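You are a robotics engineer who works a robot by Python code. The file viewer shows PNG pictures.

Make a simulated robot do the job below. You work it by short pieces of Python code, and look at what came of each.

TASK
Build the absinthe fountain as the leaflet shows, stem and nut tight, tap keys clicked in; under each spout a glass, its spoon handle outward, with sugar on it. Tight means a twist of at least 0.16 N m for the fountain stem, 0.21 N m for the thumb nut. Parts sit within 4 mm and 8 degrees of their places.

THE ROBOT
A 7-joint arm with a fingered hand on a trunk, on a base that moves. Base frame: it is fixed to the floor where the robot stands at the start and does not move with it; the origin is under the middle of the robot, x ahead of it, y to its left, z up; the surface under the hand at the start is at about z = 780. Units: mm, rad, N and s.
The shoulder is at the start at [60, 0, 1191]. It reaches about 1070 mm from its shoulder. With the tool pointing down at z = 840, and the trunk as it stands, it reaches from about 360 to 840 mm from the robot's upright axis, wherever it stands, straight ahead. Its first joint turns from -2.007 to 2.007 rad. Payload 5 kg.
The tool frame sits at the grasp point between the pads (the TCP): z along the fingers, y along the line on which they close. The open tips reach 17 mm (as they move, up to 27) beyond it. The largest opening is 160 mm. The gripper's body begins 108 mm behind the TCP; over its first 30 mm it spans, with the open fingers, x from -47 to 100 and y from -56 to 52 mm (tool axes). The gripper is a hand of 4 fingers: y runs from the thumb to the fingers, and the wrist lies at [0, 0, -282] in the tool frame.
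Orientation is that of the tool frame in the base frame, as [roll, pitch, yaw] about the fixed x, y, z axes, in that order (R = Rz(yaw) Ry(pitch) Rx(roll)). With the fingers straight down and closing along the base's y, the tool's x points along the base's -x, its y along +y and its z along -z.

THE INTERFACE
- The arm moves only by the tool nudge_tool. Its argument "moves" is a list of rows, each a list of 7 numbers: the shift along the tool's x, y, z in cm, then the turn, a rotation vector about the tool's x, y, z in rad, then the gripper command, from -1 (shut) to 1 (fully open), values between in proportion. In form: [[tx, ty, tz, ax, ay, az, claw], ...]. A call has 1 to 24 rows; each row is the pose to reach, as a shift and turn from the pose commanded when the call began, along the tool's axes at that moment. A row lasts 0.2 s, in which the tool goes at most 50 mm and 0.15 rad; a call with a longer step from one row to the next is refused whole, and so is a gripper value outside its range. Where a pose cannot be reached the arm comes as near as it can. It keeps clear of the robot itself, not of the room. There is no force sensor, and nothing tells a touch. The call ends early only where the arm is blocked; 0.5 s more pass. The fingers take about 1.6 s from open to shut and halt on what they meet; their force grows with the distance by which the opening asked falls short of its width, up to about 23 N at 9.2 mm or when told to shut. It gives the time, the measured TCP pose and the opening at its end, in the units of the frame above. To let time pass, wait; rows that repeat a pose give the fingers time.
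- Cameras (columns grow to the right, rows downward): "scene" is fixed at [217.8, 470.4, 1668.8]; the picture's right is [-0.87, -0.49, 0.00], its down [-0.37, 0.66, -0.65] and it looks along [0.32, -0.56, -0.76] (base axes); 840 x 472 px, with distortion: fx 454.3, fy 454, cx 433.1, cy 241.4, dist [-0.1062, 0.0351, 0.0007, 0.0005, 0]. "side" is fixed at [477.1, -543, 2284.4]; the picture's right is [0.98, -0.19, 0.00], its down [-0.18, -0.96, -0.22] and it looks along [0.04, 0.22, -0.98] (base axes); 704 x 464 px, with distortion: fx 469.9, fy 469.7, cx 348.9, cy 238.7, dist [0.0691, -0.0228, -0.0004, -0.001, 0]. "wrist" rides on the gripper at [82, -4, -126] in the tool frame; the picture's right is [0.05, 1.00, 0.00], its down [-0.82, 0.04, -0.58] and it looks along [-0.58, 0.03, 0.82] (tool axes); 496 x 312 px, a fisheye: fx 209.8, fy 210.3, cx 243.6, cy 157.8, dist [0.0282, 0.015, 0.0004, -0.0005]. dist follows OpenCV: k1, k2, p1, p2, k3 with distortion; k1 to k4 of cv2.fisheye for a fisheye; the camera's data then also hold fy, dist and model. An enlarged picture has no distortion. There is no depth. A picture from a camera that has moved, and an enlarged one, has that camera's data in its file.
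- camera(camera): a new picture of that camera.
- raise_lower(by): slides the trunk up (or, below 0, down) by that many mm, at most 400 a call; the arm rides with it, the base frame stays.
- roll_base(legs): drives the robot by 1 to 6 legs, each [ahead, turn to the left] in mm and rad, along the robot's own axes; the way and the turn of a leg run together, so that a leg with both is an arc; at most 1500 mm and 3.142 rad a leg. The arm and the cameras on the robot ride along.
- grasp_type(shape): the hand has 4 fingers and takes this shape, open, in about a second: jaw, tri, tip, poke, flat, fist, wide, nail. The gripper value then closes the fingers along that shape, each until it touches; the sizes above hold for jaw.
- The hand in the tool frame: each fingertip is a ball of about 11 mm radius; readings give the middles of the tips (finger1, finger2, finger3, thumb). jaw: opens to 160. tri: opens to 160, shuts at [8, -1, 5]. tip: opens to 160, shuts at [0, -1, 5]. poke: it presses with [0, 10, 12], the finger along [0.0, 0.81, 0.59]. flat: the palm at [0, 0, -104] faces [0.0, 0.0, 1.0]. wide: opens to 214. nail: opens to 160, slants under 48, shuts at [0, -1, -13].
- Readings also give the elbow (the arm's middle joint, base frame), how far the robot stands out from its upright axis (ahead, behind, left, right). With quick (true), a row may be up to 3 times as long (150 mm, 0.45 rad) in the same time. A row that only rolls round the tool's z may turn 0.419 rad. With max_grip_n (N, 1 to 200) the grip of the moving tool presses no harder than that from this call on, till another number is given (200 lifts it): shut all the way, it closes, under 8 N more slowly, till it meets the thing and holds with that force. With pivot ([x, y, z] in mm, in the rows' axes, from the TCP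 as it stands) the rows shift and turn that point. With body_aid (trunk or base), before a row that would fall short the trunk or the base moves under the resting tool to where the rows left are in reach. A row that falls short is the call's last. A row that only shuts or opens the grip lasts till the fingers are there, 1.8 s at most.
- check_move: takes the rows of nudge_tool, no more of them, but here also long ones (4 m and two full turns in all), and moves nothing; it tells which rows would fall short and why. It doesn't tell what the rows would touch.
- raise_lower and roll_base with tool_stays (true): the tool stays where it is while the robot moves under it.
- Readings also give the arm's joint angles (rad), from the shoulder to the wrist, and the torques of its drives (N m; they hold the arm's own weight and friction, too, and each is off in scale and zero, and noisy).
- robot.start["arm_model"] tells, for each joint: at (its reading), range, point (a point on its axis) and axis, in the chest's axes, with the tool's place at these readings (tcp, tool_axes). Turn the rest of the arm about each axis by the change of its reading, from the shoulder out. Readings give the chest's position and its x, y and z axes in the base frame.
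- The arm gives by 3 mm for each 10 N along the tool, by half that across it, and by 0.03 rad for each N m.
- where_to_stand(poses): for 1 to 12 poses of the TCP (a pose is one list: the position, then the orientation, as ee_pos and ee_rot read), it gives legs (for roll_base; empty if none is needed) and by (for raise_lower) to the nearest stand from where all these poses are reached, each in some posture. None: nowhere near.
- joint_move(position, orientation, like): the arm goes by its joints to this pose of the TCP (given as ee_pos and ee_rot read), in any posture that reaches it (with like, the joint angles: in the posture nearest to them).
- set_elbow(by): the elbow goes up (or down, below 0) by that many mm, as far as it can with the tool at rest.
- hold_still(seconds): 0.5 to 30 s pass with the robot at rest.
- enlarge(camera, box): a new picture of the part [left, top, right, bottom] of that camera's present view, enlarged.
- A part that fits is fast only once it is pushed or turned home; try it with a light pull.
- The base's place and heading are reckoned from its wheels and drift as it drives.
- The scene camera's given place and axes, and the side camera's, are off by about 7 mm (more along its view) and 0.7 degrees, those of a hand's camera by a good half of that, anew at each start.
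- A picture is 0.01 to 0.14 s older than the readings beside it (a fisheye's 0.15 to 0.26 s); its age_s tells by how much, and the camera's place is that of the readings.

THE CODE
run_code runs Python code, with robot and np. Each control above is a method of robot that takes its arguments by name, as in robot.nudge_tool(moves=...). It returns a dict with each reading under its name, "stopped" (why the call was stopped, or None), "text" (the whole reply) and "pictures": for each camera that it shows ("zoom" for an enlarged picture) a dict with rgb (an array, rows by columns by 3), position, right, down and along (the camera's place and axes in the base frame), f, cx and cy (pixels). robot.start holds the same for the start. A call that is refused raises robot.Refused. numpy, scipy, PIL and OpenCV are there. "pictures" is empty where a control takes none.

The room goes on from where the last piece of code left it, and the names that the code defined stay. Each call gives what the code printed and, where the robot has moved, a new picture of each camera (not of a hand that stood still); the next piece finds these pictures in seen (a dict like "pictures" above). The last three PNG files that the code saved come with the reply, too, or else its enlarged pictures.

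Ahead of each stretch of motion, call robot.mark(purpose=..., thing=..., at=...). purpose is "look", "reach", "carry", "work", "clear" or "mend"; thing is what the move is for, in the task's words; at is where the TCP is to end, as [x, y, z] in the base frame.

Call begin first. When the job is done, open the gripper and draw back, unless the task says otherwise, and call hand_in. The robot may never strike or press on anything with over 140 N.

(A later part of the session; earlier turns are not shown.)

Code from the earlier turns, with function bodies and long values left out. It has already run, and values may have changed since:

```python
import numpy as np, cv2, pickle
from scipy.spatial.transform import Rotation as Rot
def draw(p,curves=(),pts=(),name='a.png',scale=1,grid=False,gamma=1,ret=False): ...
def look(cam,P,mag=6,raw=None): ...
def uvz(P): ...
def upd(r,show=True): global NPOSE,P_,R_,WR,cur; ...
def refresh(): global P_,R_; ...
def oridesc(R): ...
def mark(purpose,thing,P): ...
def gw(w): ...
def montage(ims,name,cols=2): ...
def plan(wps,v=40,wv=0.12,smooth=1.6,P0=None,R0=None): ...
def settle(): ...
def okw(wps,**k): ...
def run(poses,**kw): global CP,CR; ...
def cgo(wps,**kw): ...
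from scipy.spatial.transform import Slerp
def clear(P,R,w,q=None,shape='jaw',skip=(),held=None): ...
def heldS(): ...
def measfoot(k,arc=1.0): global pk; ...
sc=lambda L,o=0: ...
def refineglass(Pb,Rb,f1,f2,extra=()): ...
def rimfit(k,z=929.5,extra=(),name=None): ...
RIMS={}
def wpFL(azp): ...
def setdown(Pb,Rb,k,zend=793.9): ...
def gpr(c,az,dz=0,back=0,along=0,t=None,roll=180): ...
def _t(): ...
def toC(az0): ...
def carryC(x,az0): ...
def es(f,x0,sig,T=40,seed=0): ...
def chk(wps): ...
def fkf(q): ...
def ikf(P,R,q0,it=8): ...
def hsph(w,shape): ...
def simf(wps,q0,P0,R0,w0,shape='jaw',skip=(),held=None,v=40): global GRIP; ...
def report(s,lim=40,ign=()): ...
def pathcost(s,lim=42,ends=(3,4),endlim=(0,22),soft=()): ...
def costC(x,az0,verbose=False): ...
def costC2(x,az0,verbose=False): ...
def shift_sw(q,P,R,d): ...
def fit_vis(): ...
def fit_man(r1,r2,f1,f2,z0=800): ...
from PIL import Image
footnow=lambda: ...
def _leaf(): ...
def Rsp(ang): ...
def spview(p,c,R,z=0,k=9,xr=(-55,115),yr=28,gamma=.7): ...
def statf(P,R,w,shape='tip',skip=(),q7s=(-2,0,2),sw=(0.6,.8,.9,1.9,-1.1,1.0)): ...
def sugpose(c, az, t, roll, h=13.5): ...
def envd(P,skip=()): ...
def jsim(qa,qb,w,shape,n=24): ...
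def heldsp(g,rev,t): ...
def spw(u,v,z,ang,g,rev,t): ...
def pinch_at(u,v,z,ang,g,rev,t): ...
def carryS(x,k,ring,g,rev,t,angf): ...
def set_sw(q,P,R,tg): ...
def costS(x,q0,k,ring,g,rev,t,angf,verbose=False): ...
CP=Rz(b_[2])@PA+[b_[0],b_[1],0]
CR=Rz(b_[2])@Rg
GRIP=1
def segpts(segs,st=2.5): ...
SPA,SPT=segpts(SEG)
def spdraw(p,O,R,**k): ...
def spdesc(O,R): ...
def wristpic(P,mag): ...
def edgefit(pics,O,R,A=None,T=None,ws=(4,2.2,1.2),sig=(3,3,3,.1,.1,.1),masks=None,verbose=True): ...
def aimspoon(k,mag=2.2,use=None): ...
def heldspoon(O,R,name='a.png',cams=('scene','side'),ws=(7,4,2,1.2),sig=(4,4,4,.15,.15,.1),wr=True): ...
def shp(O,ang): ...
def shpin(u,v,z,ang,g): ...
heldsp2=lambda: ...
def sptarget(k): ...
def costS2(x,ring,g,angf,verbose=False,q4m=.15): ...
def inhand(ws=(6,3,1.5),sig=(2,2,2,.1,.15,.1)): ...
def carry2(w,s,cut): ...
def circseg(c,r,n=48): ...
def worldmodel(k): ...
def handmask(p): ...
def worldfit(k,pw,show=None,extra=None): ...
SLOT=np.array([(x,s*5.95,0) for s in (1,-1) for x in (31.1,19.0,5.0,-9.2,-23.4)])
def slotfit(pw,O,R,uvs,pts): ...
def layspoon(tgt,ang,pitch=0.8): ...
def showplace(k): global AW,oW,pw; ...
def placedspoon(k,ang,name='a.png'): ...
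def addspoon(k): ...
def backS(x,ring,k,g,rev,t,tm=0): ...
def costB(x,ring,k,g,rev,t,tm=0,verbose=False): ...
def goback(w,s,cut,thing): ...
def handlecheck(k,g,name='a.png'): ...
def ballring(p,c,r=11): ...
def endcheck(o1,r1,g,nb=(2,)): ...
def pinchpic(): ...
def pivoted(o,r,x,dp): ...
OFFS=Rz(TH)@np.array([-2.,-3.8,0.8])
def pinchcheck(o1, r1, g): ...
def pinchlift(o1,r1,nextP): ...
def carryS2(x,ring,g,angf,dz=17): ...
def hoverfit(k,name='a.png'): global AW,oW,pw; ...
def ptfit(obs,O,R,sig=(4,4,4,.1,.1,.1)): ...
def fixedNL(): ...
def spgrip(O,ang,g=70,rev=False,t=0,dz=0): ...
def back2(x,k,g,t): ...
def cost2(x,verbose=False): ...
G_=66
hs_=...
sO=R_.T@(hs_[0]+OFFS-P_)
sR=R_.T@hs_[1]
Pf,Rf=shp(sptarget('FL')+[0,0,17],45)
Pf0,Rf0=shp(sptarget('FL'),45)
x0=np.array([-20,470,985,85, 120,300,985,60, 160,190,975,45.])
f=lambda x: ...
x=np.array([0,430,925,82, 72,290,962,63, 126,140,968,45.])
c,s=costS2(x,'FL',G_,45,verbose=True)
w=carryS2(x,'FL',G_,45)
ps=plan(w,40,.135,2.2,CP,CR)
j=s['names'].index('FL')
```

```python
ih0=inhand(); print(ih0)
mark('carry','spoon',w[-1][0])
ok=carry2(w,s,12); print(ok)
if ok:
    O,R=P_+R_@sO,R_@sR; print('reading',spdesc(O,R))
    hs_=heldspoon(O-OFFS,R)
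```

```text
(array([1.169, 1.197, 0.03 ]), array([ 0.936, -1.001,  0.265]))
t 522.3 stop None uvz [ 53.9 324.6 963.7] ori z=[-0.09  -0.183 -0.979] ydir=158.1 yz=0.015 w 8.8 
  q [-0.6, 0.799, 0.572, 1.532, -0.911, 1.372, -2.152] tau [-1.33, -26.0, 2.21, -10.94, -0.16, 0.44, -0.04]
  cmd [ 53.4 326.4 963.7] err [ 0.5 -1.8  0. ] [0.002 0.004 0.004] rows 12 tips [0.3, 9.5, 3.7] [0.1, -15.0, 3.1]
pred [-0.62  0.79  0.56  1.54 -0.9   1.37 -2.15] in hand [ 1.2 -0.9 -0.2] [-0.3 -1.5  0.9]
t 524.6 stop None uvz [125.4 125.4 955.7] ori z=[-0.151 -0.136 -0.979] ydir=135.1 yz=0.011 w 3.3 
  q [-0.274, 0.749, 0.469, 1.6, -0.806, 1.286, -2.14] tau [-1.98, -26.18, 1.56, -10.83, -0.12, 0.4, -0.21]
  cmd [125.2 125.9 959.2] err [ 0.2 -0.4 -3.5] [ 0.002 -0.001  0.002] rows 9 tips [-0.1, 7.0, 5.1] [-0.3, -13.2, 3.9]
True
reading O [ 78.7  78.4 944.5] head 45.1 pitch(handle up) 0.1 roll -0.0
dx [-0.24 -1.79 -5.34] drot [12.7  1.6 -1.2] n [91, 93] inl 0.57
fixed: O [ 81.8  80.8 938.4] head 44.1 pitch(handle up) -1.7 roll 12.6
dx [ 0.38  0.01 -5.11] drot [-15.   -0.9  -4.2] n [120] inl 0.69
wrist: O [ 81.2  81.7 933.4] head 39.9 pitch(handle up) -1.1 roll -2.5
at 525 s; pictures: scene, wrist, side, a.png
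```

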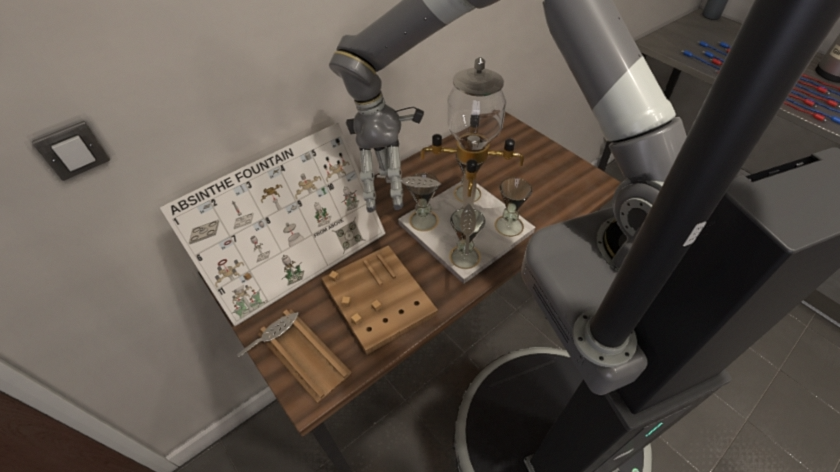

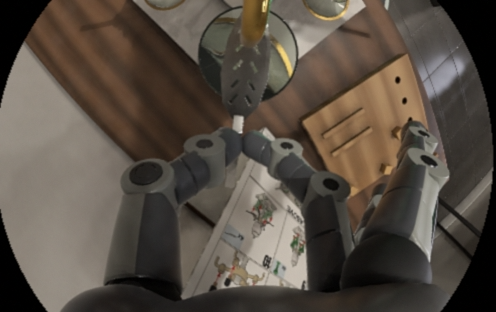

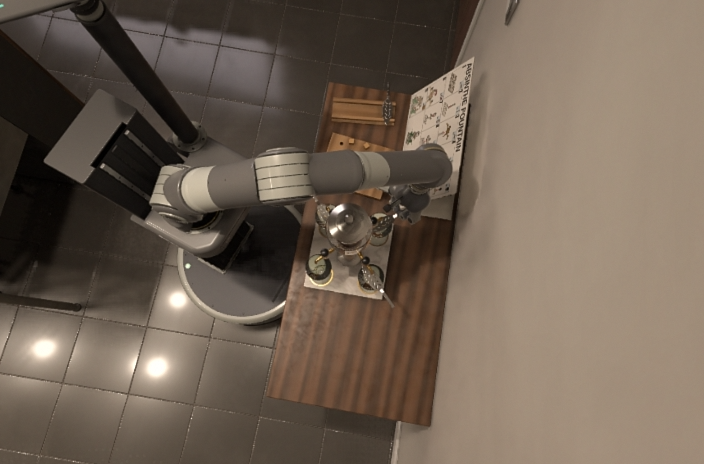

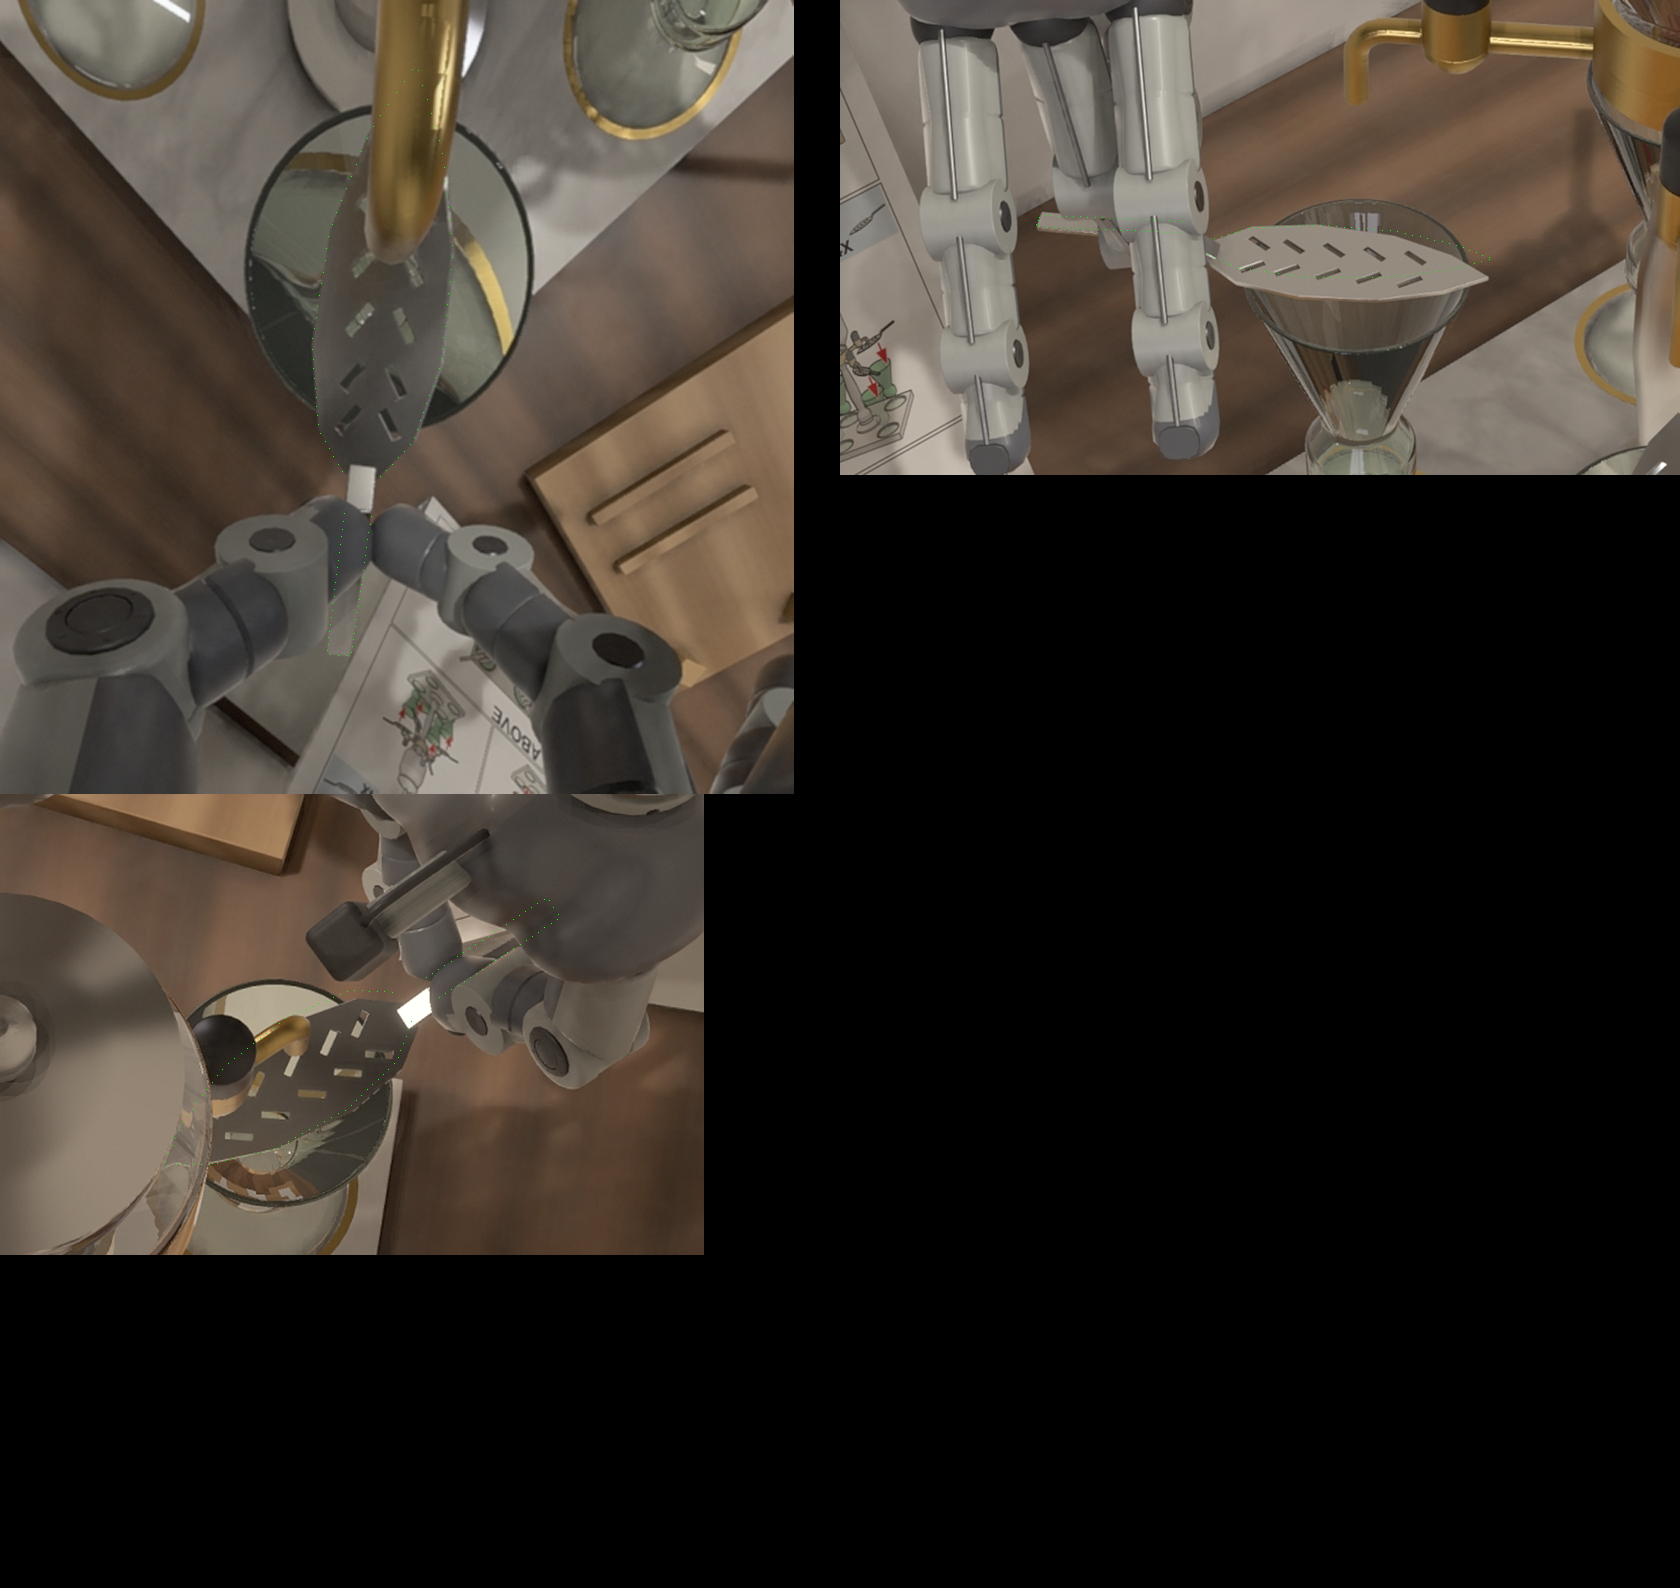

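```python
O,R=P_+R_@sO,R_@sR
c=O+R[:,0]*28-[0,0,8]
ps_=look('scene',c,8); pd_=look('side',c,10); pw_=wristpic(P_+R_@[10,0,10],4)
def im(p,s=1,g=.7):
    a=(np.clip(p['rgb']/255.,0,1)**g*255).astype(np.uint8); return np.array(Image.fromarray(a).resize((int(a.shape[1]*s),int(a.shape[0]*s)),Image.LANCZOS))
Image.fromarray(im(ps_,2)).save('a.png'); Image.fromarray(im(pd_,2)).save('b.png'); Image.fromarray(im(pw_,2)).save('c.png')
print(cur['fingertips'],cur['width'])
print(SLOT.round(1).tolist())
```

```text
[[30.6, 122.0, -11.8], [-0.9, 7.0, 5.9], [-29.8, 121.5, -11.9], [0.3, -11.4, 3.8]] 0.2
[[31.1, 6.0, 0.0], [19.0, 6.0, 0.0], [5.0, 6.0, 0.0], [-9.2, 6.0, 0.0], [-23.4, 6.0, 0.0], [31.1, -6.0, 0.0], [19.0, -6.0, 0.0], [5.0, -6.0, 0.0], [-9.2, -6.0, 0.0], [-23.4, -6.0, 0.0]]
at 525 s; pictures: a.png, b.png, c.png
```

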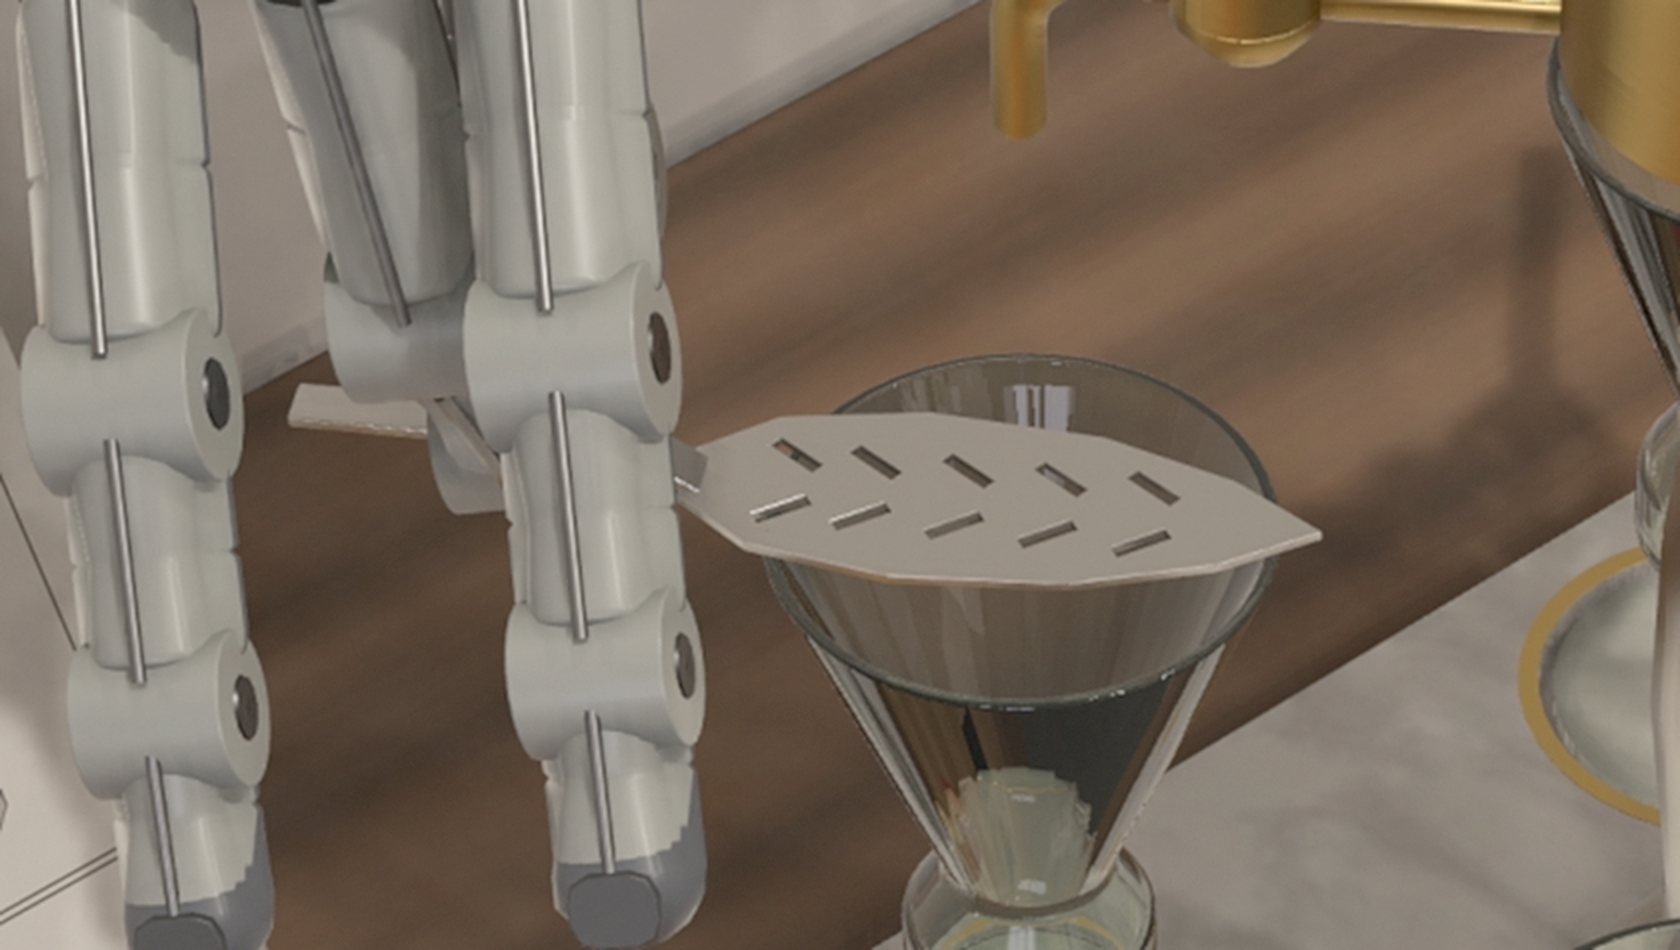

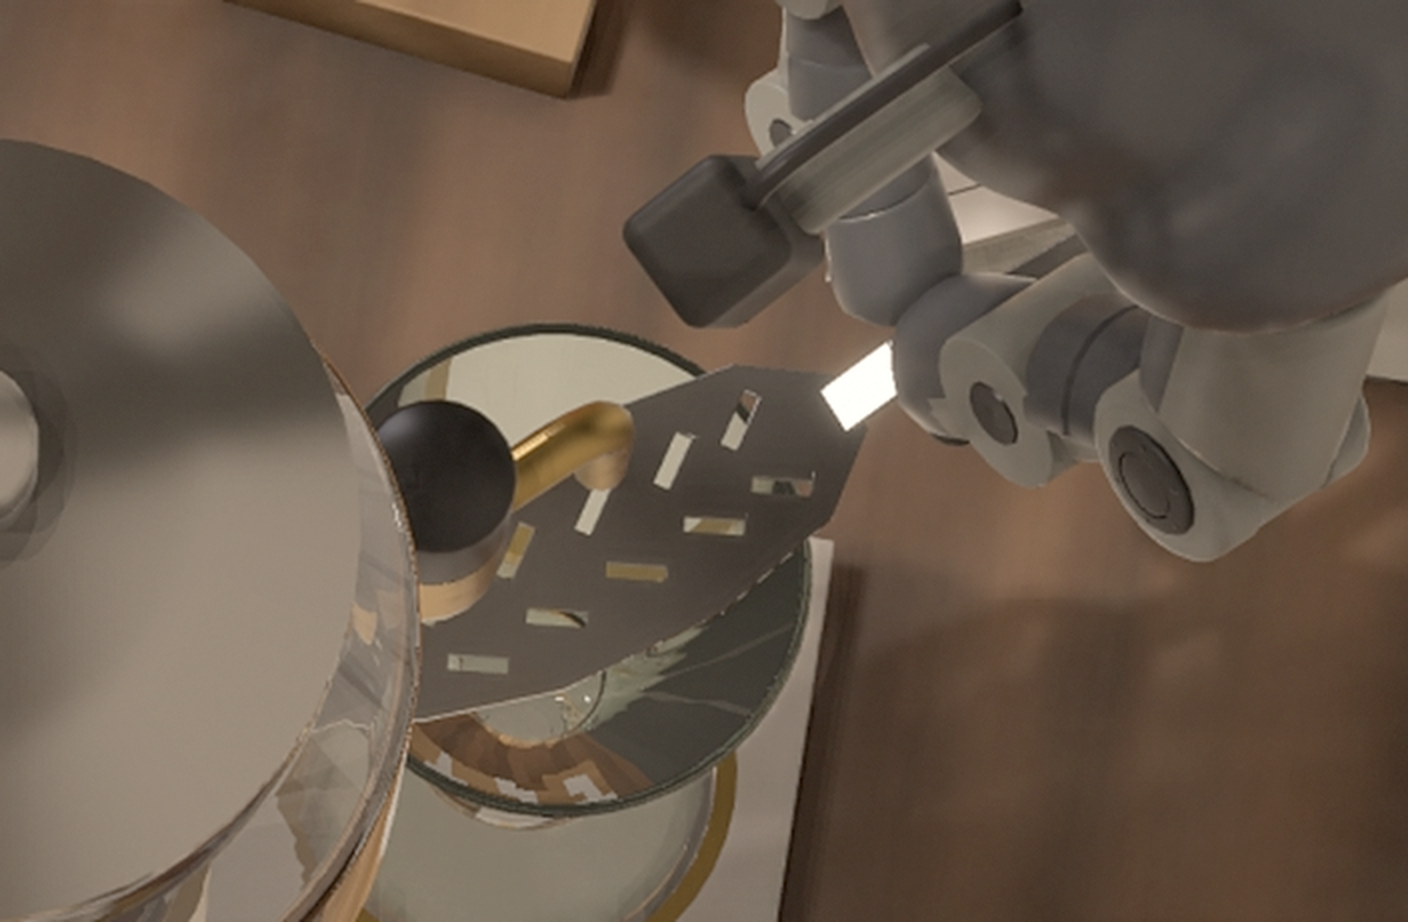

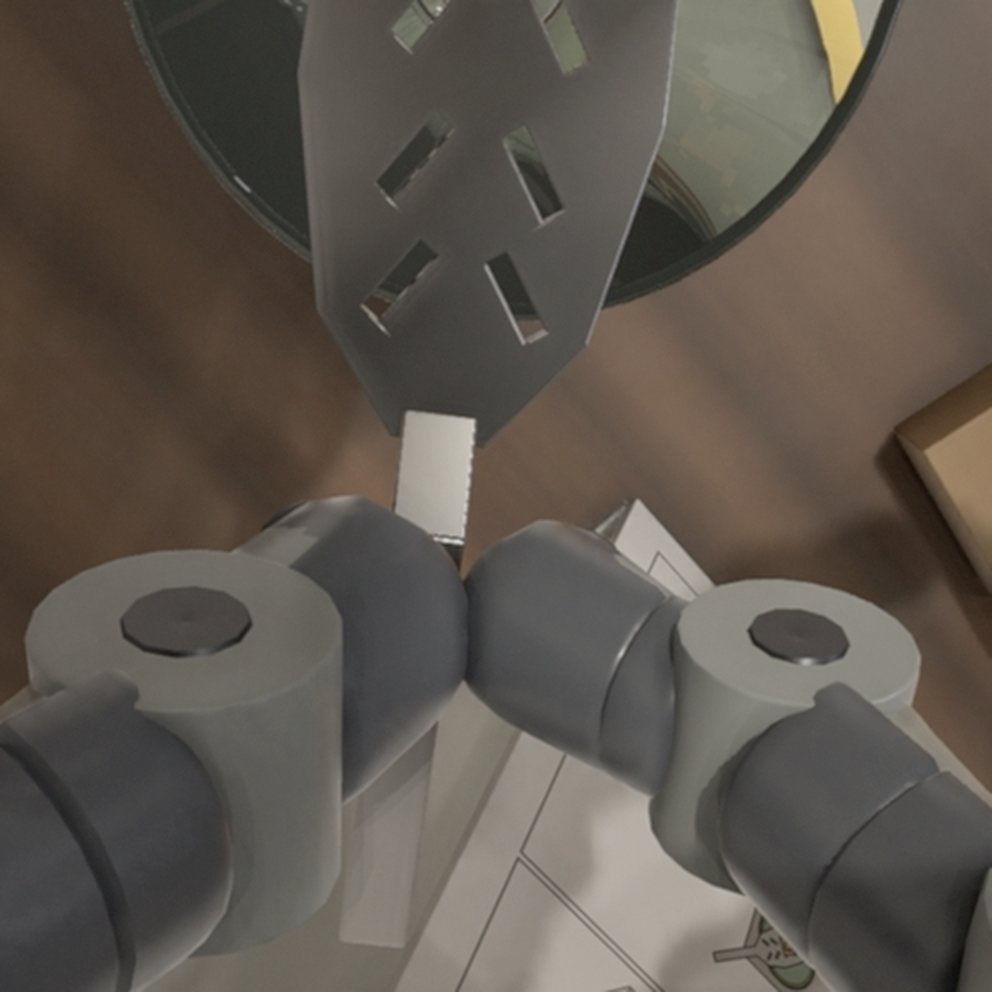

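```python
obs=[]
for X,uv in zip(SLOT,[(781,508),(860,516),(954,525),(1047,534),(1141,543),(797,455),(876,462),(968,471),(1061,480),(1154,488)]): obs.append((ps_,X,(np.array(uv)+.5)/2-.5))
for X,uv in zip(SLOT,[(741,420),(675,460),(593,510),(515,550),None,(783,485),(714,525),(637,572),(557,618),(478,664)]):
    if uv: obs.append((pd_,X,(np.array(uv)+.5)/2-.5))
obs.append((ps_,(106.1,0,7),np.array((296,401))/2))
o,r=ptfit(obs,sptarget('FL'),Rsp(np.radians(42)),sig=(8,8,8,.2,.2,.2)); print(spdesc(o,r))
o,r=edgefit([ps_,pd_],o,r,ws=(2.5,1.5,1.2),sig=(2,2,2,.05,.05,.05)); print(spdesc(o,r))
oR=rimfit('FL'); print(oR, uvz(RIMS['FL']),uvz(sptarget('FL')))
montage([spdraw(ps_,o,r,scale=1.2),spdraw(pd_,o,r,scale=1.2)],'b.png',2)
```

```text
res px [-0.2  0.3  0.2  0.  -0.5 -0.1 -0.  -0.2  0.2 -0.3 -0.7 -0.1 -0.6  0.1 -0.7 -0.1 -0.5 -0.3 -0.1  0.1 -0.5  1.  -1.2  0.6  0.8 -1.7  0.1  1.3 -0.8  0.8 -0.
  0.5 -0.6 -0.3 -0.3 -0.1 -0.7  0.1 -0.8 -0.3]
O [ 82.7  81.2 932.9] head 40.7 pitch(handle up) -1.1 roll -0.4
dx [ 0.43 -0.08 -0.31] drot [-1.6  0.2  0.2] n [117, 105] inl 0.7
O [ 83.1  81.4 932.6] head 40.8 pitch(handle up) -1.3 roll -2.0
FL rim [ 78.69  79.23 929.33] 0.69
[ 623.987 -220.393  929.328] [ 78.591  79.143 929.292] [ 78.453  78.714 931.   ]
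at 525 s; pictures: b.png
```

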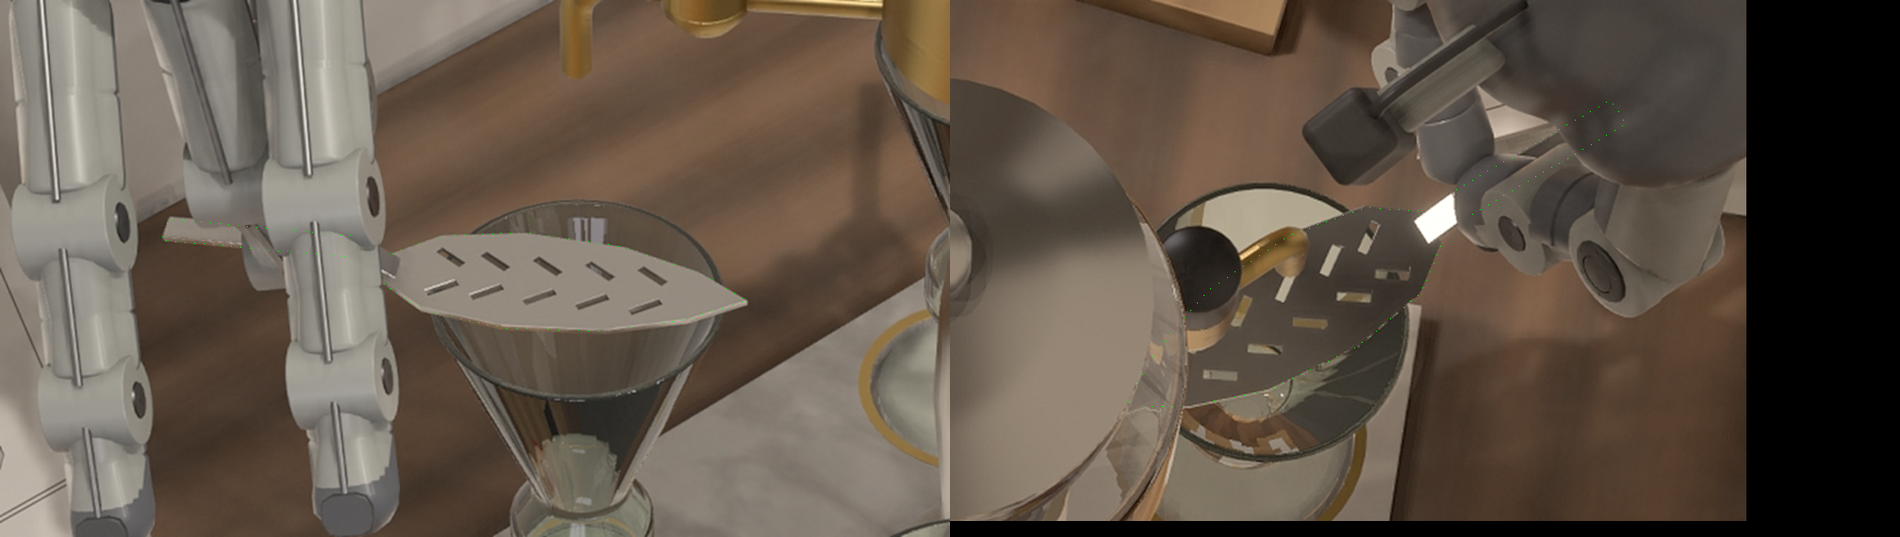

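```python
O1,R1=o.copy(),r.copy()
ow,rw=edgefit([wristpic(o+r[:,0]*30,2.2)],o,r,ws=(4,2,1.2),sig=(3,3,1,.02,.02,.02),masks=[handmask(wristpic(o+r[:,0]*30,2.2))]); print('wrist',spdesc(ow,rw))
Pg,Rg=spgrip(ow*[1,1,0]+[0,0,931.5],40.6,66,True,11.8); print(uvz(Pg).round(1),oridesc(Rg),'now',uvz(P_).round(1),oridesc(R_))
print(clear(Pg,Rg,26,cur['joint angles'],'tip'))
```

```text
dx [-0.99  1.36  0.02] drot [ 0.2 -0.3 -0.8] n [106] inl 0.81
wrist O [ 81.5  81.8 932.6] head 40.1 pitch(handle up) -1.0 roll -1.8
[131.3 126.5 942.1] z=[-0.155 -0.133 -0.979] ydir=130.6 yz=0.000 now [125.3 125.6 955.8] z=[-0.15  -0.136 -0.979] ydir=135.1 yz=0.010
{('cam', 'stem'): np.float64(39.83677278380187), ('fore', 'stem'): np.float64(58.00995716834098), ('palm', 'tapFL'): np.float64(57.21975289118926), ('cam', 'tapFL'): np.float64(17.93823681550868), ('thumb', 'FL'): np.float64(24.838608962724045), ('f0', 'FL'): np.float64(25.073518215588173)}
at 525 s; pictures: 1471_zoom.png, 1472_zoom.png
```

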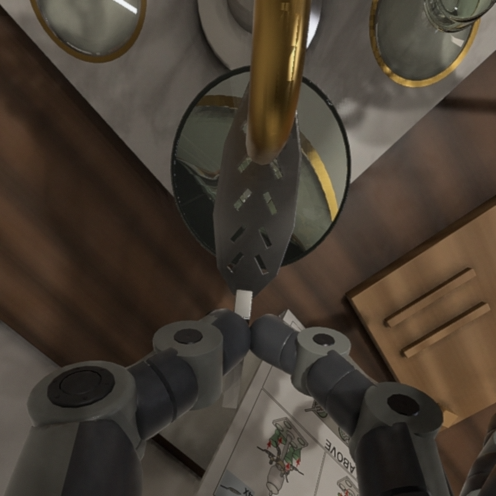

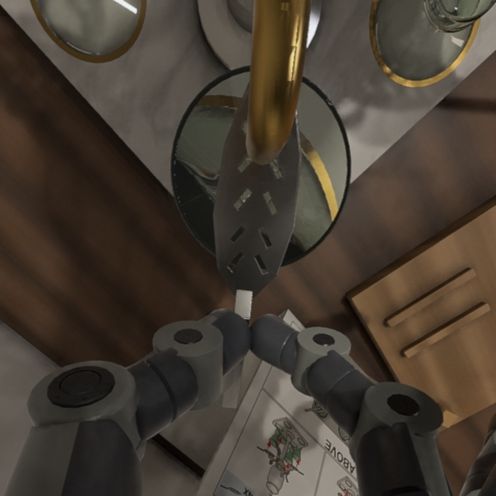

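```python
mark('mend','spoon',Pg)
Pu=np.r_[Pg[:2],CP[2]+4]
run([(CP+[0,0,1.5],CR,GRIP),(CP+[0,0,4],CR,GRIP),((CP+[0,0,4]+Pu)/2,Slerp([0,1],Rot.from_matrix([CR,Rg]))(.5).as_matrix(),gw(14)),(Pu,Rg,gw(28))],alpha=0); settle()
c=O1+R1[:,0]*28
ps_=look('scene',c,8); pd_=look('side',c,10); pw=wristpic(O1+R1[:,0]*30,2.2)
o,r=edgefit([ps_,pd_],O1,R1,ws=(4,2.5,1.5,1.2),sig=(2,2,2,.05,.05,.05)); print(spdesc(o,r))
ow,rw=edgefit([pw],o,r,ws=(4,2,1.2),sig=(3,3,1,.02,.02,.02),masks=[handmask(pw)]); print('wrist',spdesc(ow,rw))
montage([spdraw(ps_,o,r,scale=1.1),spdraw(pd_,o,r,scale=1.2),spdraw(pw,ow,rw,scale=1.8)],'b.png',2)
```

```text
t 526.4 stop None uvz [132.1 125.4 961. ] ori z=[-0.154 -0.133 -0.979] ydir=130.9 yz=0.001 w 25.0 
  q [-0.283, 0.754, 0.457, 1.573, -0.796, 1.309, -2.093] tau [-2.53, -25.08, 1.95, -11.14, -0.24, 0.18, -0.11]
  cmd [131.3 126.5 962.3] err [ 0.8 -1.1 -1.3] [ 0.001 -0.     0.005] rows 4 tips [0.3, 23.5, 7.2] [-0.3, -26.3, 4.1]
dx [ 0.05 -0.14 -0.56] drot [ 0.1 -1.   0.9] n [103, 108] inl 0.77
O [ 83.2  81.3 932. ] head 41.8 pitch(handle up) -0.3 roll -1.9
dx [-0.76  0.12  0.2 ] drot [ 0.3 -0.7  0.2] n [121] inl 0.79
wrist O [ 82.6  80.9 932.2] head 42.0 pitch(handle up) 0.3 roll -1.6
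at 527 s; pictures: scene, wrist, side, b.png
```

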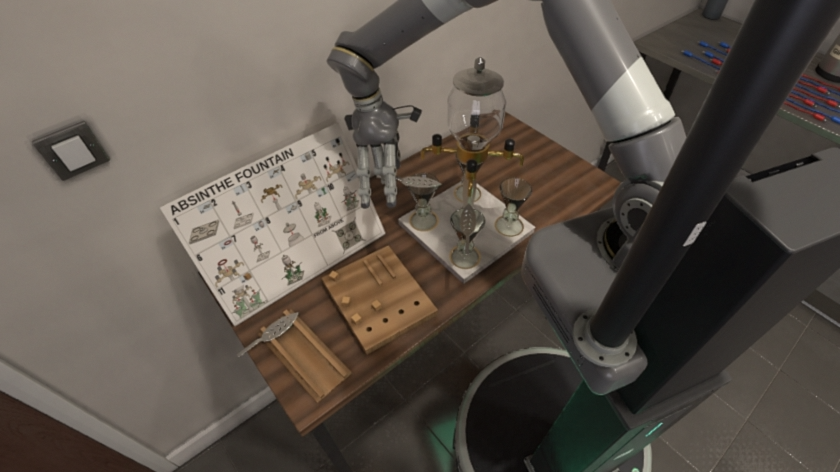

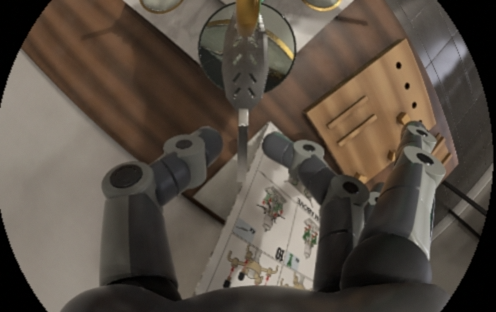

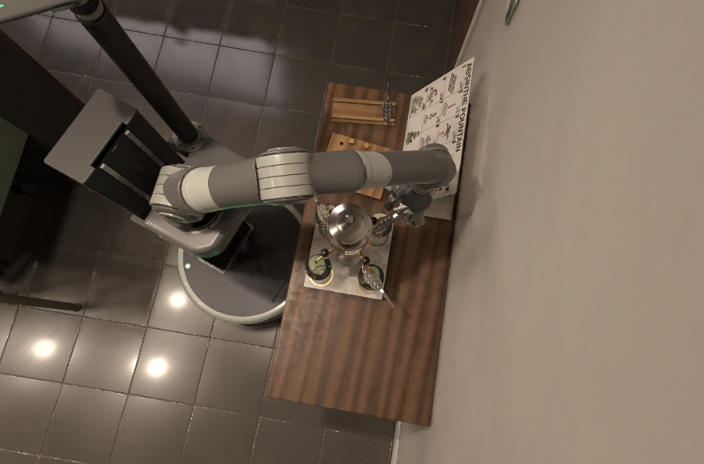

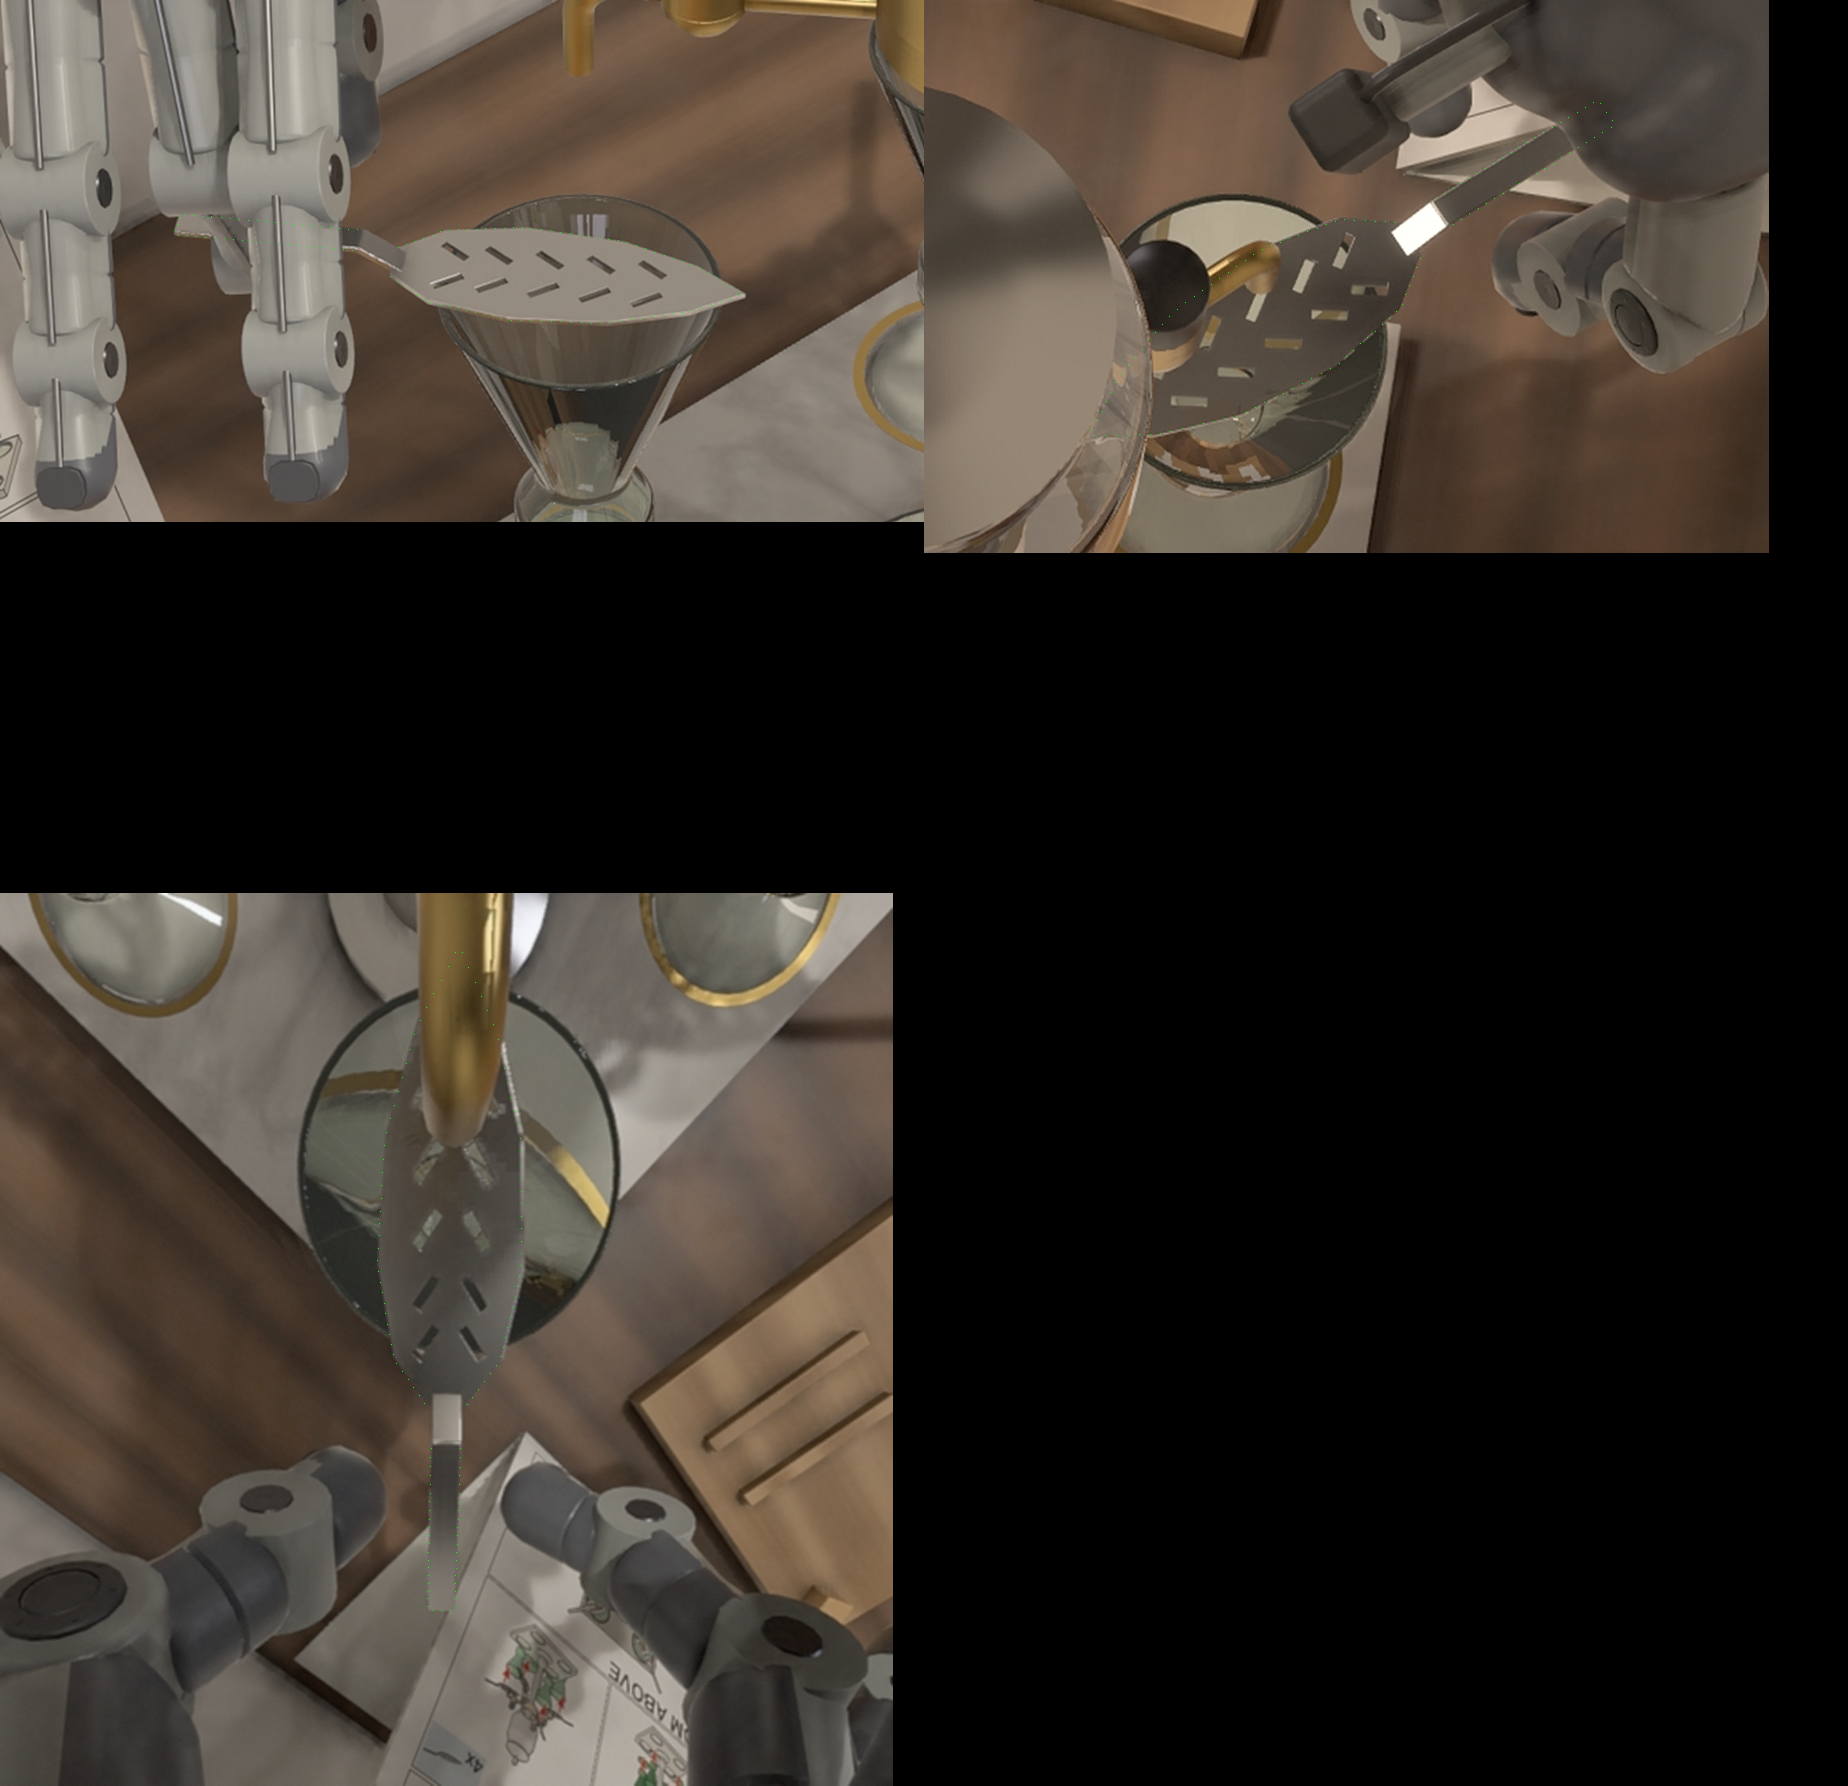

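```python
O1,R1=o.copy(),r.copy()
Ow=ow*[1,1,0]+[0,0,932.]
Pg,Rg=spgrip(Ow,42.0,70,True,11.8,dz=-1.0); print(uvz(Pg).round(1))
cgo([(np.r_[Pg[:2],CP[2]-4],Rg,26,8),(Pg,Rg,24,7)],alpha=.3); settle()
pw=wristpic(O1+R1[:,0]*45,2.2)
ow,rw=edgefit([pw],Ow,Rsp(np.radians(42)),ws=(4,2,1.2),sig=(3,3,.05,.003,.003,.02),masks=[handmask(pw)]); print('wrist',spdesc(ow,rw))
print('handle mid in tool',(R_.T@(ow+rw@[70,0,6.2]-P_)).round(1),cur['fingertips'])
c=O1+R1[:,0]*50
ps_=look('scene',c,9); pd_=look('side',c,12); tp_=[P_+R_@np.array(cur['fingertips'][i]) for i in (1,3)]
montage([draw(p,[O1+SPA@R1.T]+[ballring(p,c_) for c_ in tp_],ret=True,gamma=.75,scale=1.15) for p in (ps_,pd_)]+[spdraw(pw,ow,rw,scale=1.8)],'b.png',2)
```

```text
[134.3 129.5 941.6]
t 528.2 stop None uvz [135.7 128.7 939.9] ori z=[-0.155 -0.137 -0.978] ydir=132.1 yz=0.003 w 23.3 
  q [-0.295, 0.794, 0.45, 1.56, -0.808, 1.279, -2.086] tau [-1.36, -27.52, 2.56, -10.22, -0.04, 0.24, -0.15]
  cmd [134.3 129.5 941.6] err [ 1.4 -0.8 -1.7] [0.001 0.003 0.002] rows 6 tips [-0.2, 21.8, 5.8] [-0.3, -24.6, 4.4]
dx [-0.    0.28 -0.  ] drot [ 0.  -0.   0.2] n [114] inl 0.81
wrist O [ 82.4  81.1 932. ] head 42.2 pitch(handle up) 0.0 roll 0.0
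handle mid in tool [0.8 0.5 2.2] [[30.7, 124.4, -14.6], [-0.2, 21.8, 5.8], [-30.5, 121.8, -12.2], [-0.3, -24.6, 4.4]]
at 529 s; pictures: scene, wrist, side, b.png
```

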